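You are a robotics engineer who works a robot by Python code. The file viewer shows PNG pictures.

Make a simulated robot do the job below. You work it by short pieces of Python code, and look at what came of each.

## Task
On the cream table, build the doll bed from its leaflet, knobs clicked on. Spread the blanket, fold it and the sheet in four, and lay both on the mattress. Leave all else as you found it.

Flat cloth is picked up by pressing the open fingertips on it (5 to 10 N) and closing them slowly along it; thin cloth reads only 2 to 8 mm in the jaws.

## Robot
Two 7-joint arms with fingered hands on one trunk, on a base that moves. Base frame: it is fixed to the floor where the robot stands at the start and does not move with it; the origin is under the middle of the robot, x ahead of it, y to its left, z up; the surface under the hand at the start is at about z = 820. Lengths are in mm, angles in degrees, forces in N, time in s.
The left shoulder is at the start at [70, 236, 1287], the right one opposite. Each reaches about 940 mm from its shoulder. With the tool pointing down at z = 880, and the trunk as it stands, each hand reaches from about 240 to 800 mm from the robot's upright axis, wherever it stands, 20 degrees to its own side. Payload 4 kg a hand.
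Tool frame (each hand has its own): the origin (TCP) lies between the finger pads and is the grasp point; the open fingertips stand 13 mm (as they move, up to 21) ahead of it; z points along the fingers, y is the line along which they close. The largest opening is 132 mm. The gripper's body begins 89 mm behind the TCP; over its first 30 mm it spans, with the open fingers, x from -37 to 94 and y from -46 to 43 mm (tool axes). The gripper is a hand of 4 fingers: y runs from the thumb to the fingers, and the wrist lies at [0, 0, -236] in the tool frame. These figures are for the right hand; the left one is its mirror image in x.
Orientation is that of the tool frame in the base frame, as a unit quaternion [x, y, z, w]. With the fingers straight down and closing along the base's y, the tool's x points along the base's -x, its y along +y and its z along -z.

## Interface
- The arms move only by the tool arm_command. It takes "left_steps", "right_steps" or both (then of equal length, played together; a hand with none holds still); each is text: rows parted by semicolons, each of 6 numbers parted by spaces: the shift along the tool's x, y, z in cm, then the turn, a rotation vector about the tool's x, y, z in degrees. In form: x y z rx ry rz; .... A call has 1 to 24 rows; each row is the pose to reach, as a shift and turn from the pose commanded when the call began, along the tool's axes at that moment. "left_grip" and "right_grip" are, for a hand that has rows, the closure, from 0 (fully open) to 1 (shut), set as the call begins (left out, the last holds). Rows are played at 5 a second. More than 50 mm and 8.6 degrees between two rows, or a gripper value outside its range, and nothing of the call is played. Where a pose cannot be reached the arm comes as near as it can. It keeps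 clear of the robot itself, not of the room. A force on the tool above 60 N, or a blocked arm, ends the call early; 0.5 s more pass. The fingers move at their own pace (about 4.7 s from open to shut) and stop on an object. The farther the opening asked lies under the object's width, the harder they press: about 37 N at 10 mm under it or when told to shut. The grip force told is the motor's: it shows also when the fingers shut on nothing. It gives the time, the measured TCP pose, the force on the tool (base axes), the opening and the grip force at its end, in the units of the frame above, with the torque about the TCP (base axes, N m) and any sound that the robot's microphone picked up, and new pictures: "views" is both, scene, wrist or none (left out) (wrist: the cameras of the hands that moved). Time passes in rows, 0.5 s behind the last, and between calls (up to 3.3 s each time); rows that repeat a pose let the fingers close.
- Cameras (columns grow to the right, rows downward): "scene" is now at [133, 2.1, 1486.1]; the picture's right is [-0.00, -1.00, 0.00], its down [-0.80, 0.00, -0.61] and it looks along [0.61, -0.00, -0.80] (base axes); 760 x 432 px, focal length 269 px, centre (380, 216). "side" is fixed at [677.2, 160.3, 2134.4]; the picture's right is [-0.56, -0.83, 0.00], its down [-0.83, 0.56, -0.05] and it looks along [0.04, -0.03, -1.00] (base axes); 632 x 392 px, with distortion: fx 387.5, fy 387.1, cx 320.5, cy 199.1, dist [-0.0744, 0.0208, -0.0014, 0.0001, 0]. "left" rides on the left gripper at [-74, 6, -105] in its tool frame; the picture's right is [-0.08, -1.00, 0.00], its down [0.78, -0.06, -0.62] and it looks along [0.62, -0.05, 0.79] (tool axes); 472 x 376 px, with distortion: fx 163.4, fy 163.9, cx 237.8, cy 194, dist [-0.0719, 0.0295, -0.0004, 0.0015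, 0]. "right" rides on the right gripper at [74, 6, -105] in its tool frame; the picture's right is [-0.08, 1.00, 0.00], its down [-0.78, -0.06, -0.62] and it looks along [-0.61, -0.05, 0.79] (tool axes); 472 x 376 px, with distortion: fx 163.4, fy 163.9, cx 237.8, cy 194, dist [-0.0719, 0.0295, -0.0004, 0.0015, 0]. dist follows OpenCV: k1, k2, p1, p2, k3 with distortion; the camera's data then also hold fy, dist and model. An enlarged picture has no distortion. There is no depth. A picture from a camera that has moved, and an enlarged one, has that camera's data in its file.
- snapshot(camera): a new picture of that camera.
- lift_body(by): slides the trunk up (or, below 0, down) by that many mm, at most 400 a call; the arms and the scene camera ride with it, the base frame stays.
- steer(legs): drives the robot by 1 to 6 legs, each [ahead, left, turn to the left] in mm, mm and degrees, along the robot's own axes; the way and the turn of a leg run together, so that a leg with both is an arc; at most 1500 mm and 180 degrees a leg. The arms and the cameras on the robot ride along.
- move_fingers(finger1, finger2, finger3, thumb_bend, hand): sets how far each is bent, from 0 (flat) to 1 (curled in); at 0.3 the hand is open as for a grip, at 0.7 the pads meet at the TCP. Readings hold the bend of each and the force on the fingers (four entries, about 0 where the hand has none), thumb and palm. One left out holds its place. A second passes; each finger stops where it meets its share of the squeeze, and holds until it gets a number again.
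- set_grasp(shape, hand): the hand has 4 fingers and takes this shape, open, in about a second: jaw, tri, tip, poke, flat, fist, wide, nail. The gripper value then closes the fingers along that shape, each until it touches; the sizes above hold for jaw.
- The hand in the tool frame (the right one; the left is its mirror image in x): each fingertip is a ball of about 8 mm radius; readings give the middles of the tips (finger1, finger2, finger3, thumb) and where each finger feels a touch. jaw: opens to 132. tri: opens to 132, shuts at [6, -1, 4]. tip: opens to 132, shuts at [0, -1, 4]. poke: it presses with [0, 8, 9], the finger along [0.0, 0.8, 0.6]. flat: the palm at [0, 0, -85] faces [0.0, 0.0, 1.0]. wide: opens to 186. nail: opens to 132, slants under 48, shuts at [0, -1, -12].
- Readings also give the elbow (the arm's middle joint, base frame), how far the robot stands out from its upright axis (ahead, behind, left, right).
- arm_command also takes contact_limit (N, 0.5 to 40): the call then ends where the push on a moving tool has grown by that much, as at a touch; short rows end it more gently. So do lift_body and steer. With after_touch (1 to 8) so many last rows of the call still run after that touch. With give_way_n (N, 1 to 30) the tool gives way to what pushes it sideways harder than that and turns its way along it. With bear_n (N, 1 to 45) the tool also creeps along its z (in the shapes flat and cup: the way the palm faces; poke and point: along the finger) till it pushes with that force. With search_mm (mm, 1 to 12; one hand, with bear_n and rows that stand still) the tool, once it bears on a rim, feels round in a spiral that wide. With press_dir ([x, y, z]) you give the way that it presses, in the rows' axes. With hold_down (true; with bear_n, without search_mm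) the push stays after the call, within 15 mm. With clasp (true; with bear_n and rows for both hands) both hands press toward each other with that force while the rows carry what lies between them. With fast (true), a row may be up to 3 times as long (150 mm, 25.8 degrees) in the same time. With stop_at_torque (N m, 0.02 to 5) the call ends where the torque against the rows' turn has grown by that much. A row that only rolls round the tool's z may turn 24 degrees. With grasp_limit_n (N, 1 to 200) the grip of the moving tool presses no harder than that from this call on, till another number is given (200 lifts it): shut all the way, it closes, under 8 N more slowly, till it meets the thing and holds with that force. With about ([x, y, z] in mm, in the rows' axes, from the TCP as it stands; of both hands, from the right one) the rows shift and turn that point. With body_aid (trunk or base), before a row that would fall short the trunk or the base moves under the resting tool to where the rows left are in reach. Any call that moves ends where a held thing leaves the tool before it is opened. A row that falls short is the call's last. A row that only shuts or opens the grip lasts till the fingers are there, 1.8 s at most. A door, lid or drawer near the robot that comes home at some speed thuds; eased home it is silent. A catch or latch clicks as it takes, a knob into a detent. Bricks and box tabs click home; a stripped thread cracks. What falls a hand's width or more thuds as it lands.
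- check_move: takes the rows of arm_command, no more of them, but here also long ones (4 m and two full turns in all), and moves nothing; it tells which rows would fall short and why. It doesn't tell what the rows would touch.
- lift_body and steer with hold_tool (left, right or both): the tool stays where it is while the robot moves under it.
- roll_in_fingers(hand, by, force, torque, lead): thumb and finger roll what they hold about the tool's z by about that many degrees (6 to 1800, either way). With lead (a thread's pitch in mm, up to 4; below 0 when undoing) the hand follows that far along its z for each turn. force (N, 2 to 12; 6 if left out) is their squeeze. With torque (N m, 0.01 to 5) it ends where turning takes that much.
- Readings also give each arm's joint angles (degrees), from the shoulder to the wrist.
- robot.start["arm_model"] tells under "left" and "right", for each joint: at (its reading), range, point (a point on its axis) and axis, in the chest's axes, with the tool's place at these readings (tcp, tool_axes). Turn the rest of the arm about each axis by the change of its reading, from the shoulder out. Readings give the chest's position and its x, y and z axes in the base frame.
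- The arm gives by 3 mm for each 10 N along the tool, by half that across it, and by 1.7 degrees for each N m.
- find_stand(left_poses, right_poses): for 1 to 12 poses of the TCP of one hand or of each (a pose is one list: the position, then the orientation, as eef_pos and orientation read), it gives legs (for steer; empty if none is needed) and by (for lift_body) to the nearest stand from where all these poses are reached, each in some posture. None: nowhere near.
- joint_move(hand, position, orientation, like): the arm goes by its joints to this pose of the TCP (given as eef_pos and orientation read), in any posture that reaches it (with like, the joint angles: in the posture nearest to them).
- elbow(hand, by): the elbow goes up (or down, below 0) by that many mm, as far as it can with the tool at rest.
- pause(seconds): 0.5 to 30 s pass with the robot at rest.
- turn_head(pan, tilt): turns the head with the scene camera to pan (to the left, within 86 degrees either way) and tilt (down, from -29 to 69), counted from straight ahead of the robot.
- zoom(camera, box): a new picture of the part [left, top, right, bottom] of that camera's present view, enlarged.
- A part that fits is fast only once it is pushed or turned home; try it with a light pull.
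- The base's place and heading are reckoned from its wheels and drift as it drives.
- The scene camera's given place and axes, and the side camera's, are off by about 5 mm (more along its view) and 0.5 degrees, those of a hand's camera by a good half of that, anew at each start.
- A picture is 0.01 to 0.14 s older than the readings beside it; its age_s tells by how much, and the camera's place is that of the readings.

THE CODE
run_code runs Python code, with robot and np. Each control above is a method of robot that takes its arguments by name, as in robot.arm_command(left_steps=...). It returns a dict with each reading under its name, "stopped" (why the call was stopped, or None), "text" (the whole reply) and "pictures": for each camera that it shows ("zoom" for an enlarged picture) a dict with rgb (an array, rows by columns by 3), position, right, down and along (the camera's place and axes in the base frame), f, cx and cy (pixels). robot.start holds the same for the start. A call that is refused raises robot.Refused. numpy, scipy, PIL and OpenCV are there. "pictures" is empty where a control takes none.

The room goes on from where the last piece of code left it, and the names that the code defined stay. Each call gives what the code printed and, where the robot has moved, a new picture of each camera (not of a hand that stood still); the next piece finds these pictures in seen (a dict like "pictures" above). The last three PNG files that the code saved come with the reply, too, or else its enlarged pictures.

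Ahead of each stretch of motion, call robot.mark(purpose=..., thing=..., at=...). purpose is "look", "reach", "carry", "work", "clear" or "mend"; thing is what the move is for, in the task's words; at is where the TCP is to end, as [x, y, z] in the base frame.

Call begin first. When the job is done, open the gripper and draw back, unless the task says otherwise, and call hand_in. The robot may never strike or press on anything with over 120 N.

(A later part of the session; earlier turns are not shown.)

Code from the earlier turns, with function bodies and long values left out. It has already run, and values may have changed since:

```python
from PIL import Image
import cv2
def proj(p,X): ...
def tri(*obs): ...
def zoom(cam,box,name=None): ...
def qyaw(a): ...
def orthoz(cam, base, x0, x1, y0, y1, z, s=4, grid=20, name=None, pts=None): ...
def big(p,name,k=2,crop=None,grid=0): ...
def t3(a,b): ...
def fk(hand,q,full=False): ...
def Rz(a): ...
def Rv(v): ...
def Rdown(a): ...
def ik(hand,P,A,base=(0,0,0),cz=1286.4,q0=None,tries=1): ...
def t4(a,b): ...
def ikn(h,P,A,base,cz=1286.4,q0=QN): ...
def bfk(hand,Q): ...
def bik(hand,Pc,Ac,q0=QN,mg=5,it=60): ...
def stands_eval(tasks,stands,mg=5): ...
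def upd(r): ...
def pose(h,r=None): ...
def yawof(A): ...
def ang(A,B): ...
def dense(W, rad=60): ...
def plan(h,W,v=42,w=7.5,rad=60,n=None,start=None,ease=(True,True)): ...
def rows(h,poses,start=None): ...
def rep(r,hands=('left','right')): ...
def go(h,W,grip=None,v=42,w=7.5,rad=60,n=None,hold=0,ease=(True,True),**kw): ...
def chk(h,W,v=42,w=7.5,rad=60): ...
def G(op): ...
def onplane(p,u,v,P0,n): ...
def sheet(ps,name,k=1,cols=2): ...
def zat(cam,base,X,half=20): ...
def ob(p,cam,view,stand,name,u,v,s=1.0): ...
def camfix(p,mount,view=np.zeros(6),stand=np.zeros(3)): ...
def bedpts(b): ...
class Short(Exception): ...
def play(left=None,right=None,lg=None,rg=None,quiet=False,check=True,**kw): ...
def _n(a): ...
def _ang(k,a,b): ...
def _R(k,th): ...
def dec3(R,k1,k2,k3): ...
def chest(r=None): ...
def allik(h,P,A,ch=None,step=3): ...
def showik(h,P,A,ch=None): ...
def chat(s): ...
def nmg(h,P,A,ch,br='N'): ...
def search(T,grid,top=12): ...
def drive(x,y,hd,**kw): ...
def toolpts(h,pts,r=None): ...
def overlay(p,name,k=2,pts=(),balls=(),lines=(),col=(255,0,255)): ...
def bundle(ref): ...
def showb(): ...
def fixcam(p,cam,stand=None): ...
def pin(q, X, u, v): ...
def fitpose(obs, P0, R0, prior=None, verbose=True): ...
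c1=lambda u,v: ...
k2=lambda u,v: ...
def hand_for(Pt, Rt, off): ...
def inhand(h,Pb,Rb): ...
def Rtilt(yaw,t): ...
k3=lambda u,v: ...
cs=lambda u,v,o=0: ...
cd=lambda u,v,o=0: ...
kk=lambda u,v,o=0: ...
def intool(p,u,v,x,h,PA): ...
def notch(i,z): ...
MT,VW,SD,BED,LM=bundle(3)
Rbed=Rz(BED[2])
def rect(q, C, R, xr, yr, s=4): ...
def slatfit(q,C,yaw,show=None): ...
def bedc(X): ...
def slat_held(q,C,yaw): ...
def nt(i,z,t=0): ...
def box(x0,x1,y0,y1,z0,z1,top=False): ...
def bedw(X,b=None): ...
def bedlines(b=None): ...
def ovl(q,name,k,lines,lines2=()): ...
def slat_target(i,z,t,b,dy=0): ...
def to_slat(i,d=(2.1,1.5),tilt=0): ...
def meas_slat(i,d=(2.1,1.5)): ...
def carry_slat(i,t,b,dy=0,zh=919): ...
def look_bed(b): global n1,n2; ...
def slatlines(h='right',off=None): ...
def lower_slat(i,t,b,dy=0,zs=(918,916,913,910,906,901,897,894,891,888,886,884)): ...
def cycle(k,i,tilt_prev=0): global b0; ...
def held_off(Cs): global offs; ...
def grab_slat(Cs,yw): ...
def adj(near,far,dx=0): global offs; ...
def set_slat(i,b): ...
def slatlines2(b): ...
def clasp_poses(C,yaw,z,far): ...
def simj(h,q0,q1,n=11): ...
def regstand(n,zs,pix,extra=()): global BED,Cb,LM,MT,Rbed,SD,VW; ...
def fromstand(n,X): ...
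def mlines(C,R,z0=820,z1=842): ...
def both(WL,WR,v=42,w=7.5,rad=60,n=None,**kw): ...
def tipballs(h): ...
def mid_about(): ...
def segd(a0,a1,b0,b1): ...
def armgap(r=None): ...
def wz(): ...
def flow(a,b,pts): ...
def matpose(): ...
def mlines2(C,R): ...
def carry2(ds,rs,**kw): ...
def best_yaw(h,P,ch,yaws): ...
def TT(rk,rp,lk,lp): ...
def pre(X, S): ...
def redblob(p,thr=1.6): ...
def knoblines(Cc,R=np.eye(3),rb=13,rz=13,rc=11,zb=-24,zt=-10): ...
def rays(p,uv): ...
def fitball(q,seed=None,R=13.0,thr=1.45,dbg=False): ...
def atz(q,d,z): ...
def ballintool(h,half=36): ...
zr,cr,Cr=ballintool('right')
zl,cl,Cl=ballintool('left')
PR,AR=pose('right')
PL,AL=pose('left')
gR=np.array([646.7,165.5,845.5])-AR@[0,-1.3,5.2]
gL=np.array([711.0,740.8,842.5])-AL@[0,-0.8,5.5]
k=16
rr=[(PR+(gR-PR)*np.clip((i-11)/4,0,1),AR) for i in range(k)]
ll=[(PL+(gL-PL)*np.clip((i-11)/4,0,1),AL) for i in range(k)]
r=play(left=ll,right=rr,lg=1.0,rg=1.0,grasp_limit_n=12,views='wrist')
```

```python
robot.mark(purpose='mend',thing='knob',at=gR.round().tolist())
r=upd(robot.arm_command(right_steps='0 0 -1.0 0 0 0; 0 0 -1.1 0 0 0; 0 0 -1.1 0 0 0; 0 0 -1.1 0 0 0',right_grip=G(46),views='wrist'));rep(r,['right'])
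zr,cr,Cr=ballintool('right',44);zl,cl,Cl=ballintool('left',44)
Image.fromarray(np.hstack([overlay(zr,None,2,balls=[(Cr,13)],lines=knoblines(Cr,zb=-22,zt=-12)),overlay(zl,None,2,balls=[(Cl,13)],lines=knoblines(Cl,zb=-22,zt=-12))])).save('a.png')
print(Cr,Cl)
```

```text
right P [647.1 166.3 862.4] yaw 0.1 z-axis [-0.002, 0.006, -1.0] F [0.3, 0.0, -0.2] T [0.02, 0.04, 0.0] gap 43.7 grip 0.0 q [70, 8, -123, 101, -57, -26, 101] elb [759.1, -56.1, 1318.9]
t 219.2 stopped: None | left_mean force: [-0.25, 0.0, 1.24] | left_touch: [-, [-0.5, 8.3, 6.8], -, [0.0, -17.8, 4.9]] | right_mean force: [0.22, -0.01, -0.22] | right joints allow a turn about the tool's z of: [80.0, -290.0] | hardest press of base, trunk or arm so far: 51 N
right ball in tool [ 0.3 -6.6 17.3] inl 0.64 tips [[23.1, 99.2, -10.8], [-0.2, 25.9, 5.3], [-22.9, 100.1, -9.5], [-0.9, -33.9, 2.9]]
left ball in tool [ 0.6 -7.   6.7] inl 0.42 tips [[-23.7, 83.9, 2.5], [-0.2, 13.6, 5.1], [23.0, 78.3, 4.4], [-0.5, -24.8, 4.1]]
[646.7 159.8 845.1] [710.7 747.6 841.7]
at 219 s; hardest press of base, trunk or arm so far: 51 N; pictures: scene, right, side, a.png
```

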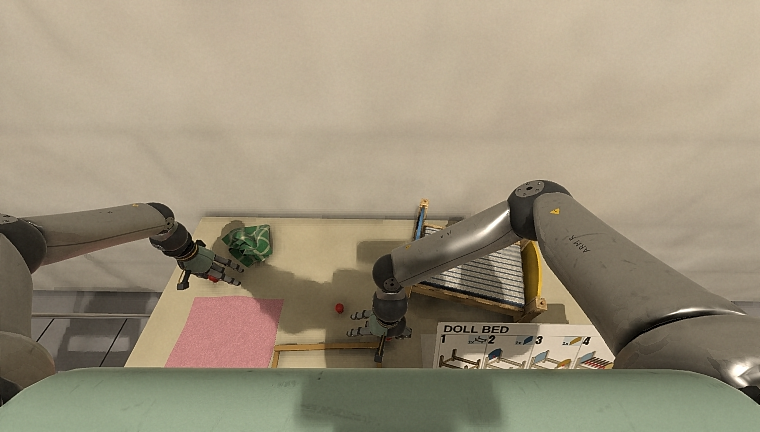

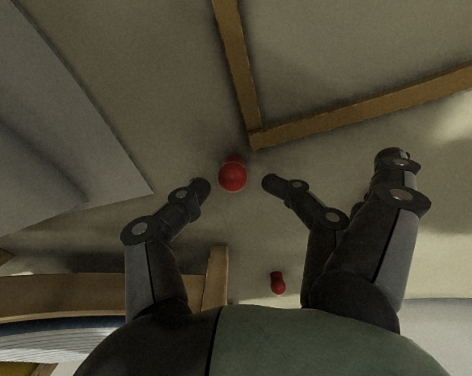

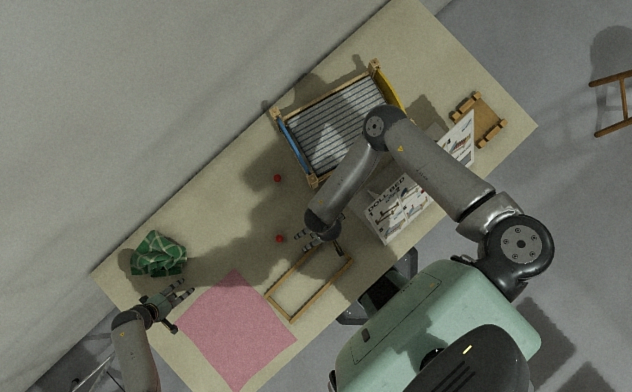

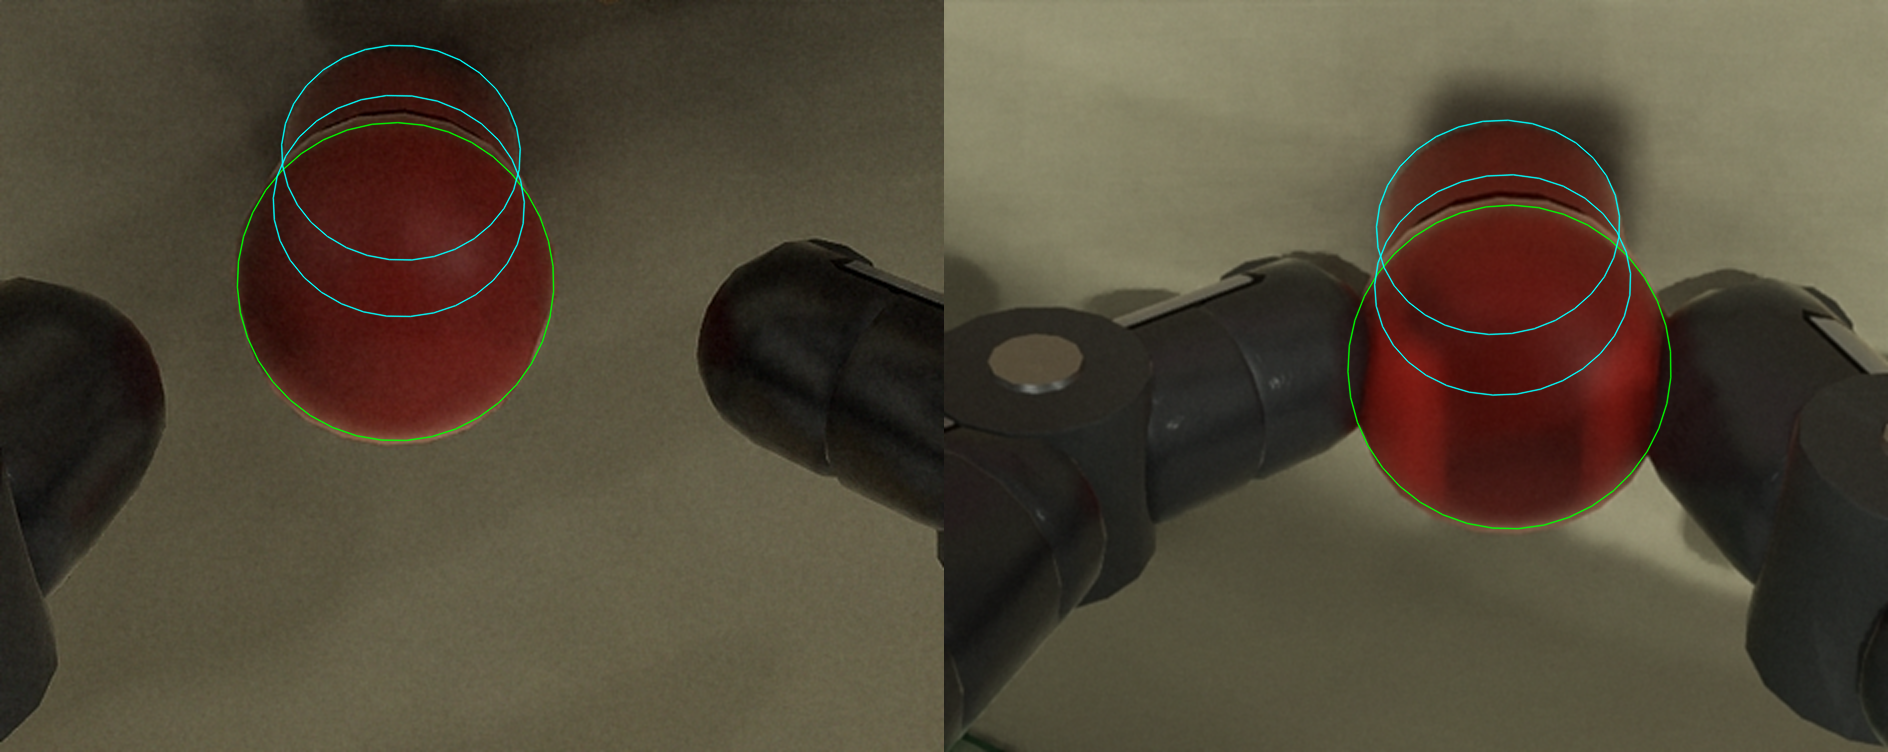

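```python
PR,AR=pose('right')
gR=np.array([646.7,159.8,845.3])-AR@[0,-4.2,5.0]
r=go('right',[(gR,Rdown(0))],v=6)
r=upd(robot.arm_command(right_steps='0 0 0 0 0 0',right_grip=1.0,grasp_limit_n=25,views='wrist'));rep(r,['right'])
print(r['right_finger forces'],r['right_fingertips'])
zr,cr,Cr=ballintool('right',44)
Image.fromarray(overlay(zr,None,2,balls=[(Cr,13)],lines=knoblines(Cr,zb=-22,zt=-12))).save('a.png')
```

```text
right P [645.9 164.7 850.1] yaw 0.1 z-axis [0.0, -0.006, -1.0] F [0.4, -0.1, -0.1] T [0.02, 0.07, 0.01] gap 46.0 grip 0.0 q [70, 7, -124, 99, -56, -25, 100] elb [757.0, -51.1, 1315.1]
t 221.0 stopped: None | left_touch: [-, [0.0, 7.4, 6.7], -, [0.0, -19.8, 5.2]] | right joints allow a turn about the tool's z of: [90.0, -280.0] | hardest press of base, trunk or arm so far: 51 N
right P [646.  164.7 850. ] yaw 0.1 z-axis [0.0, -0.006, -1.0] F [0.3, -0.2, -0.1] T [0.04, 0.06, 0.01] gap 22.1 grip 25.1 q [70, 7, -124, 98, -56, -25, 100] elb [757.0, -51.1, 1315.1]
t 222.9 stopped: None | left_mean force: [-0.17, 0.36, 1.81] | left_touch: [-, [0.1, 7.9, 6.9], -, [0.1, -19.1, 5.9]] | right_mean force: [0.37, -0.15, -0.01] | right_touch: [-, [0.4, 11.8, 6.2], -, [0.2, -13.7, 4.9]] | right joints allow a turn about the tool's z of: [90.0, -280.0] | hardest press of base, trunk or arm so far: 51 N
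[0.0, 21.8, 0.0, 0.0, 21.9, 0.0] [[23.2, 92.1, -3.6], [-0.4, 17.0, 5.6], [-23.1, 90.1, -1.8], [-0.1, -20.6, 2.9]]
right ball in tool [ 4.1 -1.  -0.6] inl 0.35 tips [[23.2, 92.1, -3.6], [-0.4, 17.0, 5.6], [-23.1, 90.1, -1.8], [-0.1, -20.6, 2.9]]
at 223 s; hardest press of base, trunk or arm so far: 51 N; pictures: scene, right, side, a.png
```

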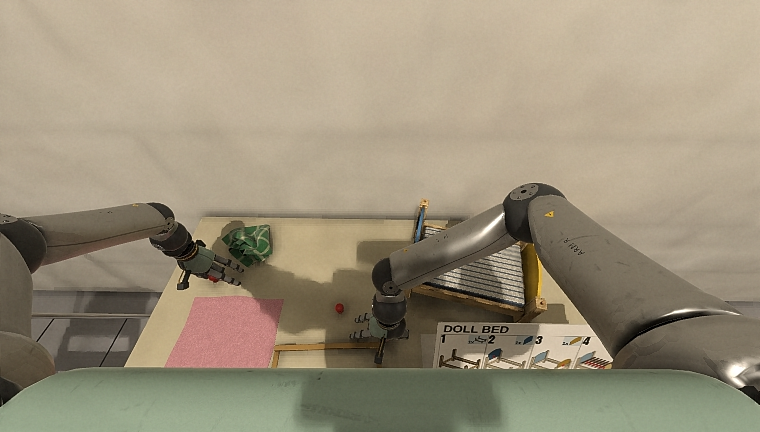

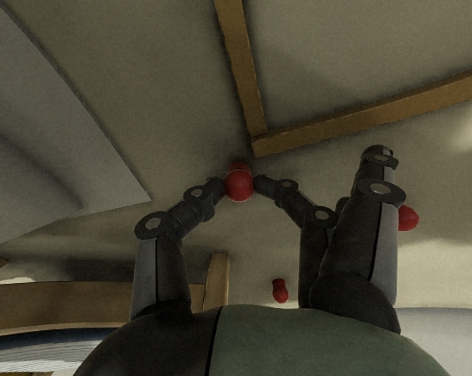

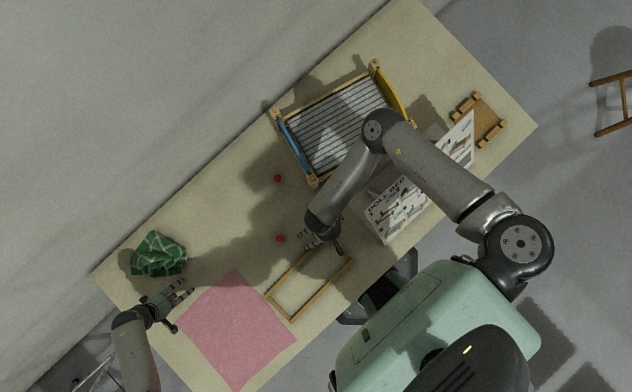

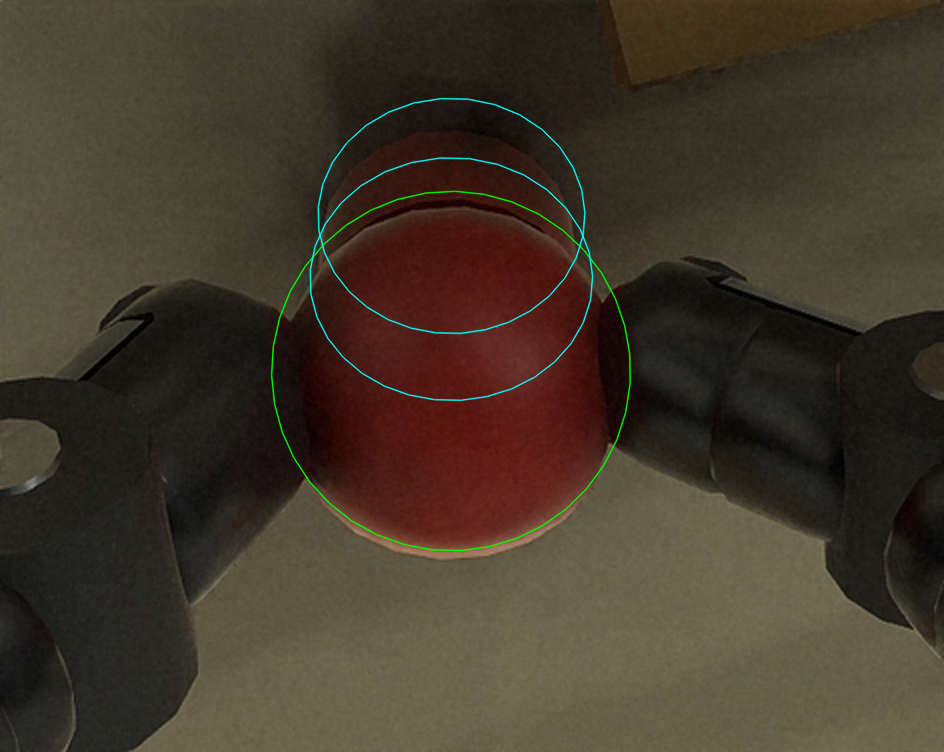

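```python
PR,AR=pose('right');PL,AL=pose('left')
ARn=Rdown(-80);ALn=Rdown(180)
hR=LM['NR']+[2,1,42+27];hL=LM['NL']+[-2,-4,42+27]
WR=[(PR+[4,0,60],Rdown(0)),(np.array([700,170,1085.]),Rdown(-8)),(np.array([790,80,1090.]),Rdown(-25)),(np.array([795,-100,1075.]),Rdown(-60)),(hR,ARn)]
WL=[(PL+[0,0,70],Rdown(190)),(np.array([745,480,1085.]),Rdown(186)),(hL,ALn)]
robot.mark(purpose='carry',thing='knobs',at=hR.round().tolist())
r=both(WL,WR,v=40,w=7.5,rad=60,lg=1.0,rg=1.0,grasp_limit_n=25,views='wrist')
print(armgap(),r['left_fingertips'],r['right_fingertips'])
```

```text
left P [ 787.   120.1 1100.9] yaw -179.5 z-axis [-0.004, -0.008, -1.0] F [-0.1, 0.0, 0.4] T [-0.01, -0.02, 0.0] gap 19.1 grip 25.3 q [100, -4, -108, 91, -70, 10, 85] elb [697.1, 381.1, 1503.0]
right P [ 764.5 -222.4 1048.6] yaw -80.2 z-axis [0.002, -0.001, -1.0] F [0.3, 0.1, -0.3] T [0.01, 0.06, 0.01] gap 22.1 grip 25.4 q [100, 83, -118, 121, -73, -9, 128] elb [574.0, -414.0, 1450.0]
t 228.2 stopped: None | left_touch: [-, [0.4, 8.4, 6.3], -, [-0.4, -18.0, 6.0]] | right_touch: [-, [0.1, 11.6, 5.9], -, [-0.1, -14.2, 5.1]] | left joints allow a turn about the tool's z of: [210.0, -90.0] | right joints allow a turn about the tool's z of: [40.0, -300.0] | hardest press of base, trunk or arm so far: 51 N
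344 [[-23.0, 89.6, -0.9], [-0.4, 12.5, 5.0], [22.5, 76.6, 3.0], [-0.5, -23.5, 2.9]] [[23.0, 79.0, 4.3], [-0.4, 17.0, 5.6], [-22.7, 87.6, -0.5], [-0.1, -20.6, 2.9]]
at 228 s; hardest press of base, trunk or arm so far: 51 N; pictures: scene, right, left, side
```

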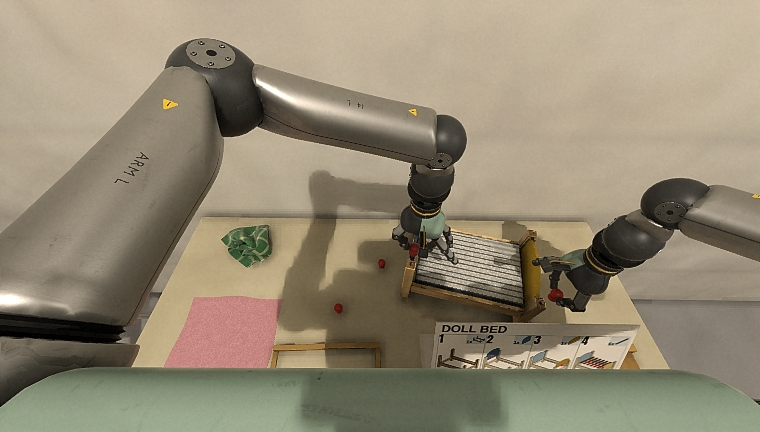

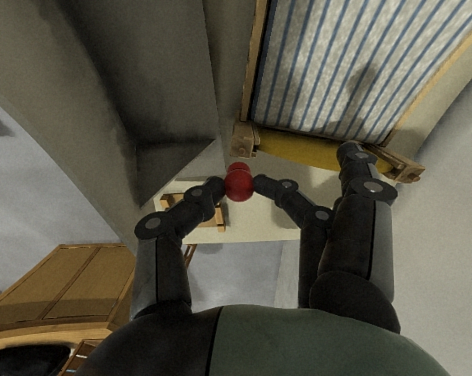

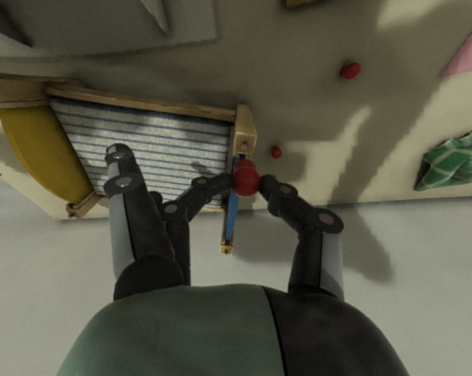

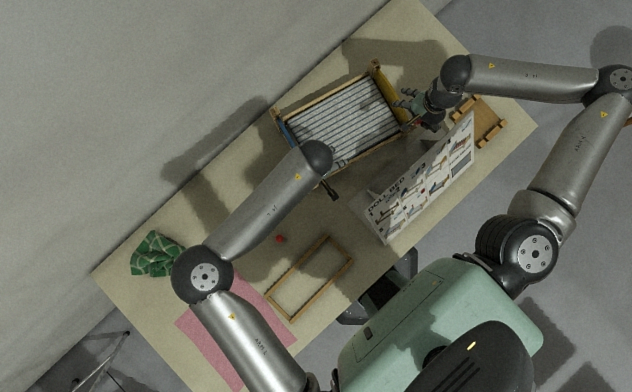

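```python
def gam(im,g=0.6): return np.clip(255*(np.asarray(im,float)/255)**g,0,255).astype(np.uint8)
def peglines(T):
    L=[];t=np.linspace(0,2*np.pi,25)
    for z in (0,-8):
        c=[T+np.array([4*np.cos(a),4*np.sin(a),z]) for a in t];L+=list(zip(c[:-1],c[1:]))
    c=[T+Rbed@np.array([12*a,12*b,-8]) for a,b in ((1,1),(1,-1),(-1,-1),(-1,1),(1,1))];L+=list(zip(c[:-1],c[1:]))
    return L
def kview(h,T,Ct,Rk=np.eye(3),half=48,zc=22,k=2):
    P,A=pose(h);p=fixcam(robot.snapshot(camera=h)['pictures'][h],h)
    z=fixcam(zat(h,p,P+A@[0,Ct[1],zc],half),h);C=P+A@np.array(Ct,float)
    q=dict(z);q['rgb']=gam(z['rgb'])
    Rw=A@np.diag([-1,1,-1.])@Rk
    return z,overlay(q,None,k,balls=[(C,13.1)],lines=knoblines(C,Rw,zb=-22,zt=-22)[:32]+peglines(T))
CtR=np.array([-0.3,-1.2,4.7]);CtL=np.array([0.3,-6.3,5.5])
zr,ir=kview('right',LM['NR'],CtR);zl,il=kview('left',LM['NL'],CtL)
Image.fromarray(np.hstack([ir,il])).save('a.png')
pS=fixcam(seen['scene'],'scene');ims=[]
for h,k,Ct in (('right','NR',CtR),('left','NL',CtL)):
    P,A=pose(h);C=P+A@Ct;z=fixcam(zat('scene',pS,(C+LM[k])/2,40),'scene')
    q=dict(z);q['rgb']=gam(z['rgb'],0.8);ims.append(overlay(q,None,1.3,balls=[(C,13.1)],lines=knoblines(C,zb=-22,zt=-22)[:32]+peglines(LM[k])))
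    d,th,Cs,fr=fitball(z,seed=proj(z,C)[0]);print(h,C.round(1),'scene ray at that z',atz(z,d,C[2]).round(1),fr)
Image.fromarray(np.hstack(ims)).save('b.png')
```

```text
right [ 763.4 -222.9 1043.9] scene ray at that z [ 762.2 -223.8 1043.9] 0.5108958837772397
left [ 787.2  126.4 1095.3] scene ray at that z [ 787.7  123.8 1095.3] 0.3471882640586797
at 228 s; hardest press of base, trunk or arm so far: 51 N; pictures: a.png, b.png
```

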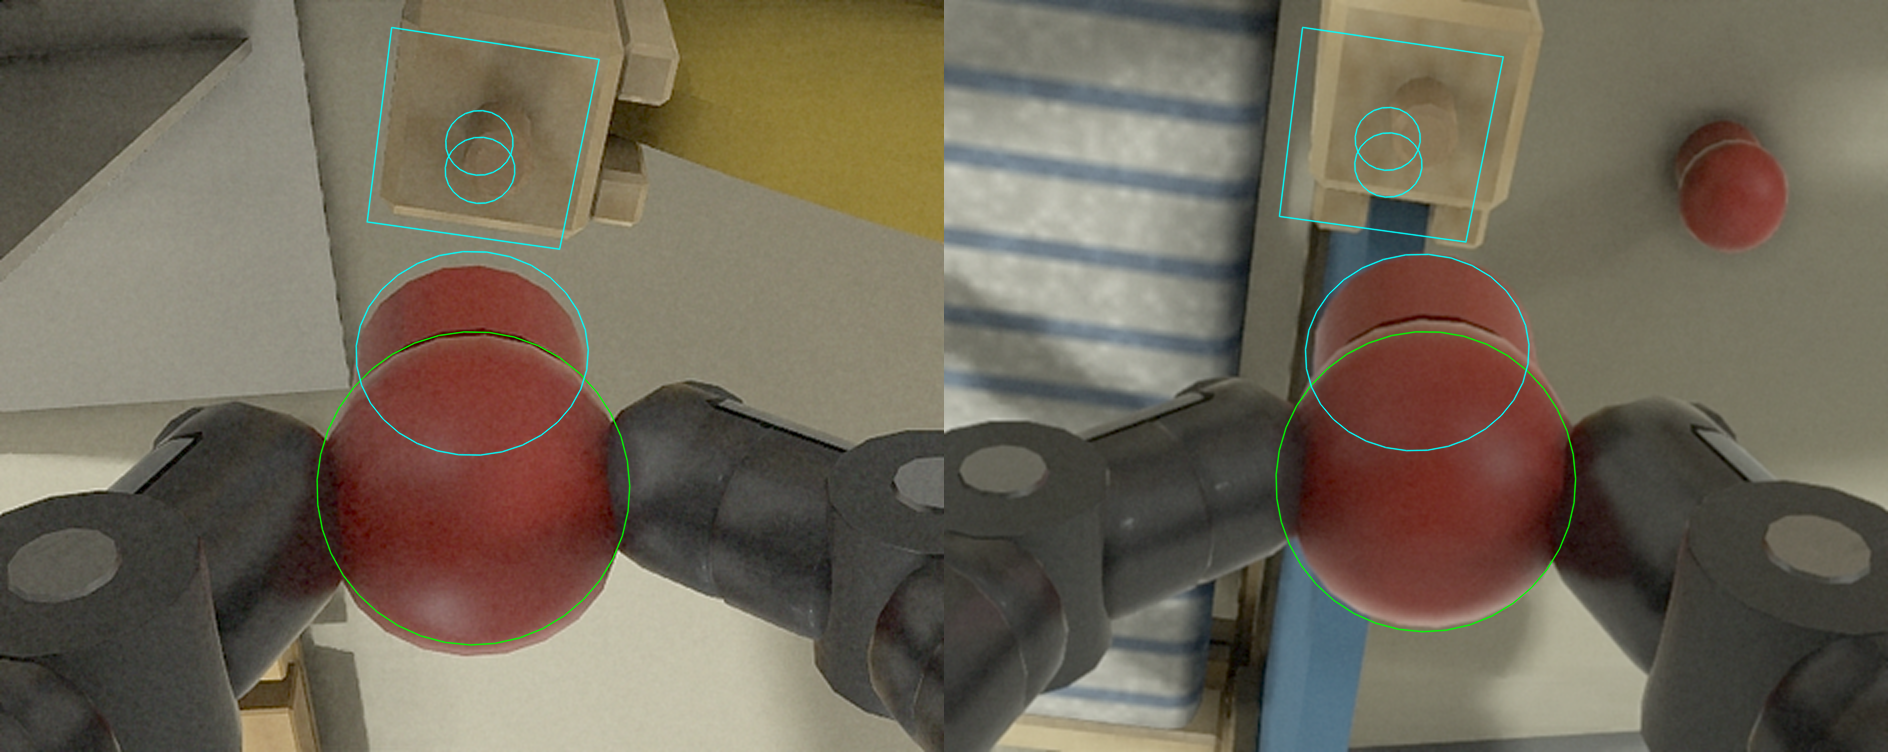

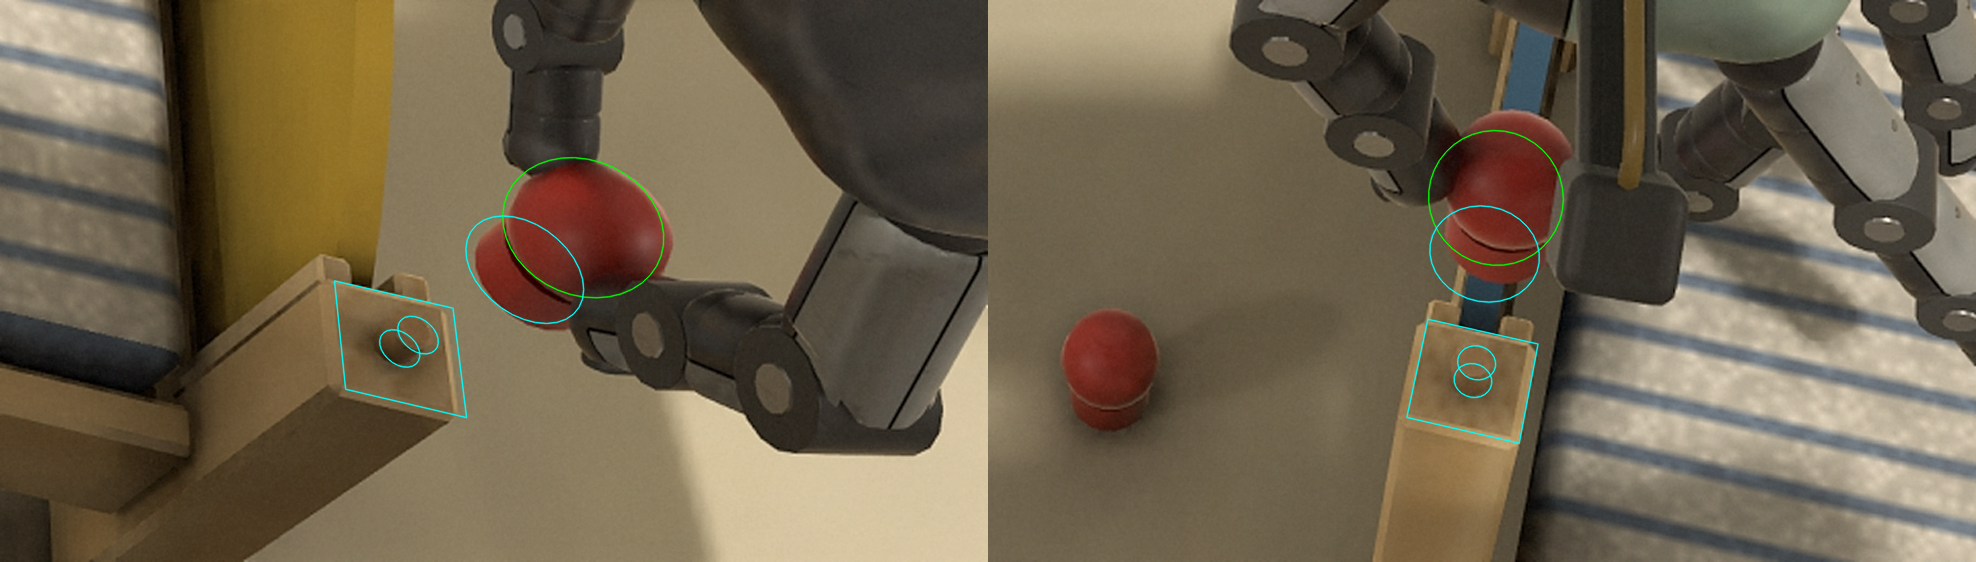

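```python
def offs(h,zw,bw,pw,zs,bs,ps,k,zt=5.2):
    # bw,pw: ball and peg-top pixels in the wrist zoom; bs,ps: the same in the scene zoom
    P,A=pose(h);d=rays(zw,bw)[0];o=zw['position'];s=(zt-(o-P)@A[:,2])/(d@A[:,2]);C=o+s*d
    T=atz(zs,rays(zs,ps)[0],LM[k][2]);out=[]
    for hh in np.arange(C[2]-LM[k][2]-8,C[2]-LM[k][2]+8.1,0.5):
        Dw=atz(zw,rays(zw,pw)[0],C[2]-hh)-C;Ds=T-atz(zs,rays(zs,bs)[0],T[2]+hh);out.append((np.linalg.norm(Dw-Ds),hh,Dw,Ds))
    for o_ in out[::4]: print('   h %.1f mis %.2f'%(o_[1],o_[0]),o_[2][:2].round(1),o_[3][:2].round(1))
    b=min(out,key=lambda x:x[0]);print(h,'ball in tool',(A.T@(C-P)).round(1),'told h %.1f'%(C[2]-LM[k][2]),'best',round(b[0],2),b[1].round(1),b[2].round(1),b[3].round(1));return C,b
zsn={}
for h,k,Ct in (('right','NR',CtR),('left','NL',CtL)):
    P,A=pose(h);C=P+A@Ct;zsn[h]=fixcam(zat('scene',pS,(C+LM[k])/2,40),'scene')
Image.fromarray(np.hstack([cv2.resize(gam(zsn['right']['rgb'][60:360,230:560],.8),None,fx=3,fy=3,interpolation=cv2.INTER_CUBIC),cv2.resize(gam(zsn['left']['rgb'][60:360,230:560],.8),None,fx=3,fy=3,interpolation=cv2.INTER_CUBIC)])).save('a.png')
def ce(im):
    im=im.astype(float);lo,hi=np.percentile(im,1),np.percentile(im,99.5);return np.clip((im-lo)/(hi-lo)*255,0,255).astype(np.uint8)
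Image.fromarray(np.hstack([cv2.resize(ce(cv2.GaussianBlur(z['rgb'][0:140,170:330],(0,0),0.8)),None,fx=5,fy=5,interpolation=cv2.INTER_CUBIC) for z in (zr,zl)])).save('b.png')
```

```text
at 228 s; hardest press of base, trunk or arm so far: 51 N; pictures: a.png, b.png
```

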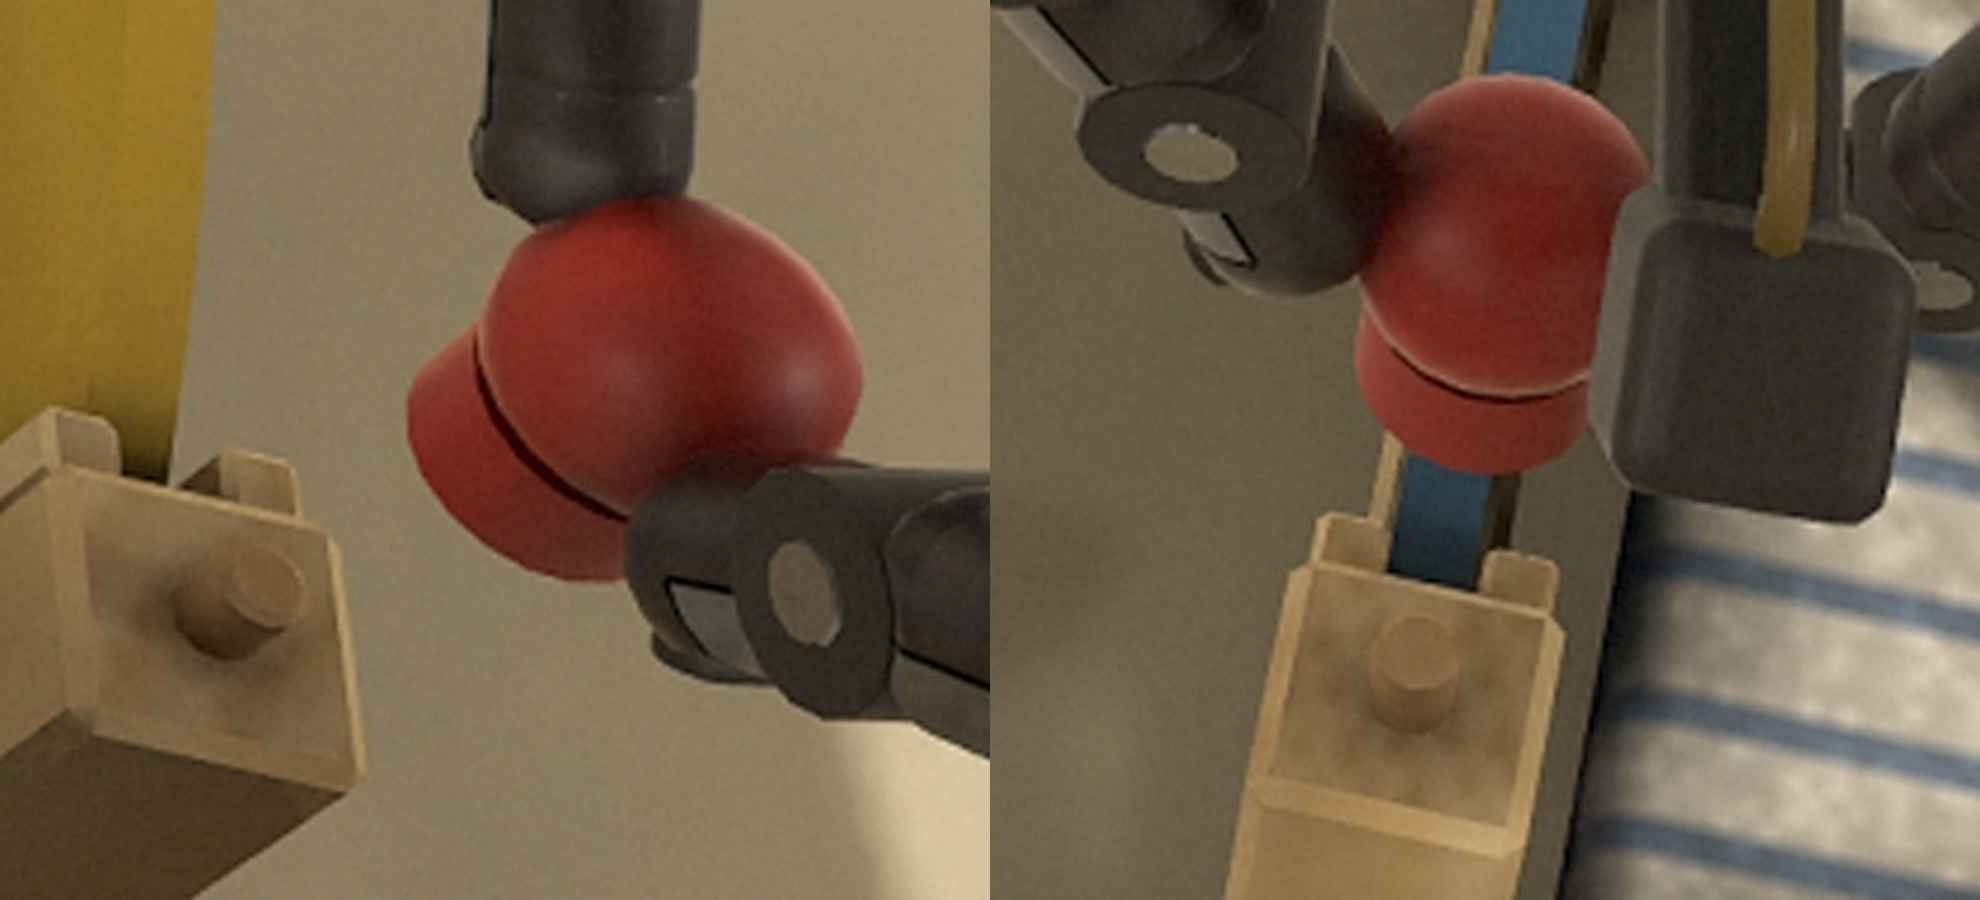

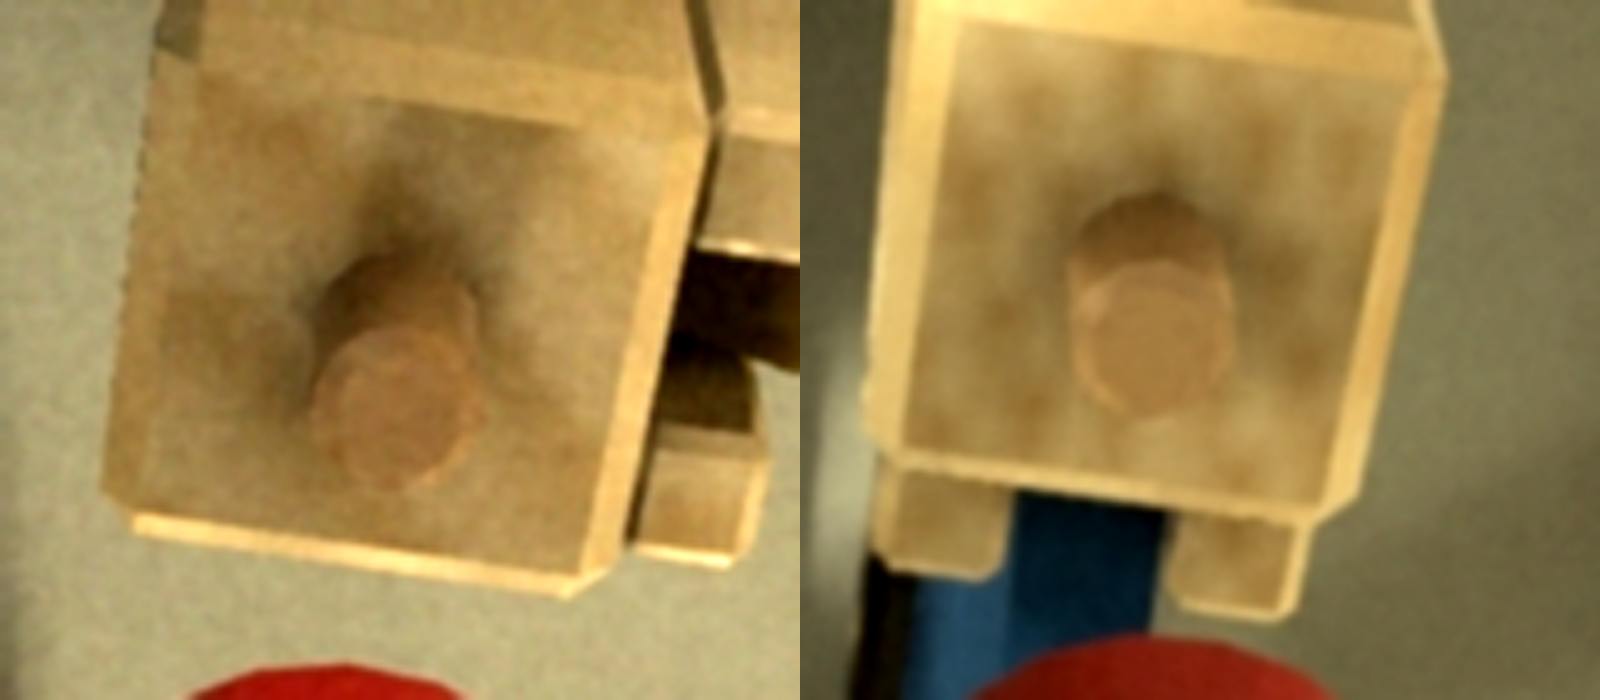

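```python
CR_,bR=offs('right',zr,(236.75,247.5),(249.2,82.0),zsn['right'],(453,180.3),(319,254.7),'NR')
CL_,bL=offs('left',zl,(241.25,236.75),(240.6,68.2),zsn['left'],(403,138),(372,277),'NL',zt=5.8)
```

```text
h 54.2 mis 3.99 [2.5 6.6] [-1.3  7.9]
   h 56.2 mis 3.02 [2.6 5.7] [-0.3  6.7]
   h 58.2 mis 2.06 [2.7 4.9] [0.7 5.5]
   h 60.2 mis 1.11 [2.9 4. ] [1.8 4.3]
   h 62.2 mis 0.22 [3.  3.2] [2.8 3.1]
   h 64.2 mis 0.86 [3.1 2.4] [3.8 1.9]
   h 66.2 mis 1.81 [3.2 1.5] [4.8 0.7]
   h 68.2 mis 2.77 [3.4 0.7] [ 5.9 -0.5]
   h 70.2 mis 3.74 [ 3.5 -0.2] [ 6.9 -1.7]
right ball in tool [-1.3 -1.2  5.2] told h 62.2 best 0.22 62.7 [  3.    3.  -62.7] [  3.1   2.8 -62.7]
   h 56.0 mis 3.17 [-8.2  0.6] [-11.3   1.3]
   h 58.0 mis 2.70 [-7.4  0.8] [-10.    1.2]
   h 60.0 mis 2.24 [-6.6  0.9] [-8.8  1.2]
   h 62.0 mis 1.80 [-5.8  1. ] [-7.6  1.1]
   h 64.0 mis 1.38 [-5.   1.2] [-6.4  1. ]
   h 66.0 mis 1.02 [-4.2  1.3] [-5.1  0.9]
   h 68.0 mis 0.82 [-3.4  1.5] [-3.9  0.8]
   h 70.0 mis 0.87 [-2.6  1.6] [-2.7  0.8]
   h 72.0 mis 1.15 [-1.8  1.8] [-1.5  0.7]
left ball in tool [-0.4 -6.4  5.8] told h 64.0 best 0.8 68.5 [ -3.2   1.5 -68.5] [ -3.6   0.8 -68.5]
at 228 s; hardest press of base, trunk or arm so far: 51 N; pictures: none, as the robot has not moved
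```

```python
PR,AR=pose('right');PL,AL=pose('left')
tR=PR+[3.0,2.9,-(62.7-22-3)];tL=PL+[-3.6,1.2,-(67.5-22-4)]
robot.mark(purpose='carry',thing='knobs',at=tR.round().tolist())
r=both([(PL+[-3.6,1.2,-20],AL),(tL,AL)],[(PR+[3,2.9,-20],AR),(tR,AR)],v=12,rad=10,views='wrist')
print(tR,tL)
CtR=np.array([-1.3,-1.2,5.2]);CtL=np.array([-0.4,-6.4,5.8])
TR=CR_+[3,2.9,-62.7];TL=CL_+[-3.6,1.2,-67.5]
zr2,ir=kview('right',TR,CtR);zl2,il=kview('left',TL,CtL)
Image.fromarray(np.hstack([ir,il])).save('a.png')
ims=[]
for h,k,Ct in (('right','NR',CtR),('left','NL',CtL)):
    C=LM[k]+[0,0,25.5];z=fixcam(zat('scene',pS,LM[k]+[0,0,10],24),'scene')
    q=dict(z);q['rgb']=gam(z['rgb'],0.8);ims.append(overlay(q,None,1.2,balls=[(C,13.1)],lines=knoblines(C,zb=-22,zt=-22)[:32]+peglines(LM[k])))
Image.fromarray(np.hstack(ims)).save('b.png')
```

```text
left P [ 783.2  122.2 1059.4] yaw -179.7 z-axis [-0.006, -0.006, -1.0] F [-0.2, 0.3, 0.3] T [-0.05, -0.03, 0.0] gap 19.1 grip 25.0 q [96, -5, -112, 90, -67, 7, 84] elb [699.9, 377.0, 1480.0]
right P [ 768.5 -218.7 1010.6] yaw -80.2 z-axis [0.005, 0.009, -1.0] F [0.4, -0.1, -0.3] T [0.04, 0.07, 0.01] gap 22.1 grip 25.0 q [94, 80, -121, 118, -65, -11, 126] elb [588.2, -407.7, 1444.0]
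t 229.7 stopped: None | left_touch: [-, [1.0, 7.5, 6.5], -, [-0.1, -18.0, 5.0]] | right_touch: [-, [-0.1, 11.6, 5.6], -, [-0.1, -14.5, 5.2]] | left joints allow a turn about the tool's z of: [190.0, -90.0] | right joints allow a turn about the tool's z of: [40.0, -300.0] | hardest press of base, trunk or arm so far: 51 N
[ 767.5 -219.5 1010.9] [ 783.4  121.3 1059.4]
at 230 s; hardest press of base, trunk or arm so far: 51 N; pictures: scene, right, left, side, a.png, b.png
```

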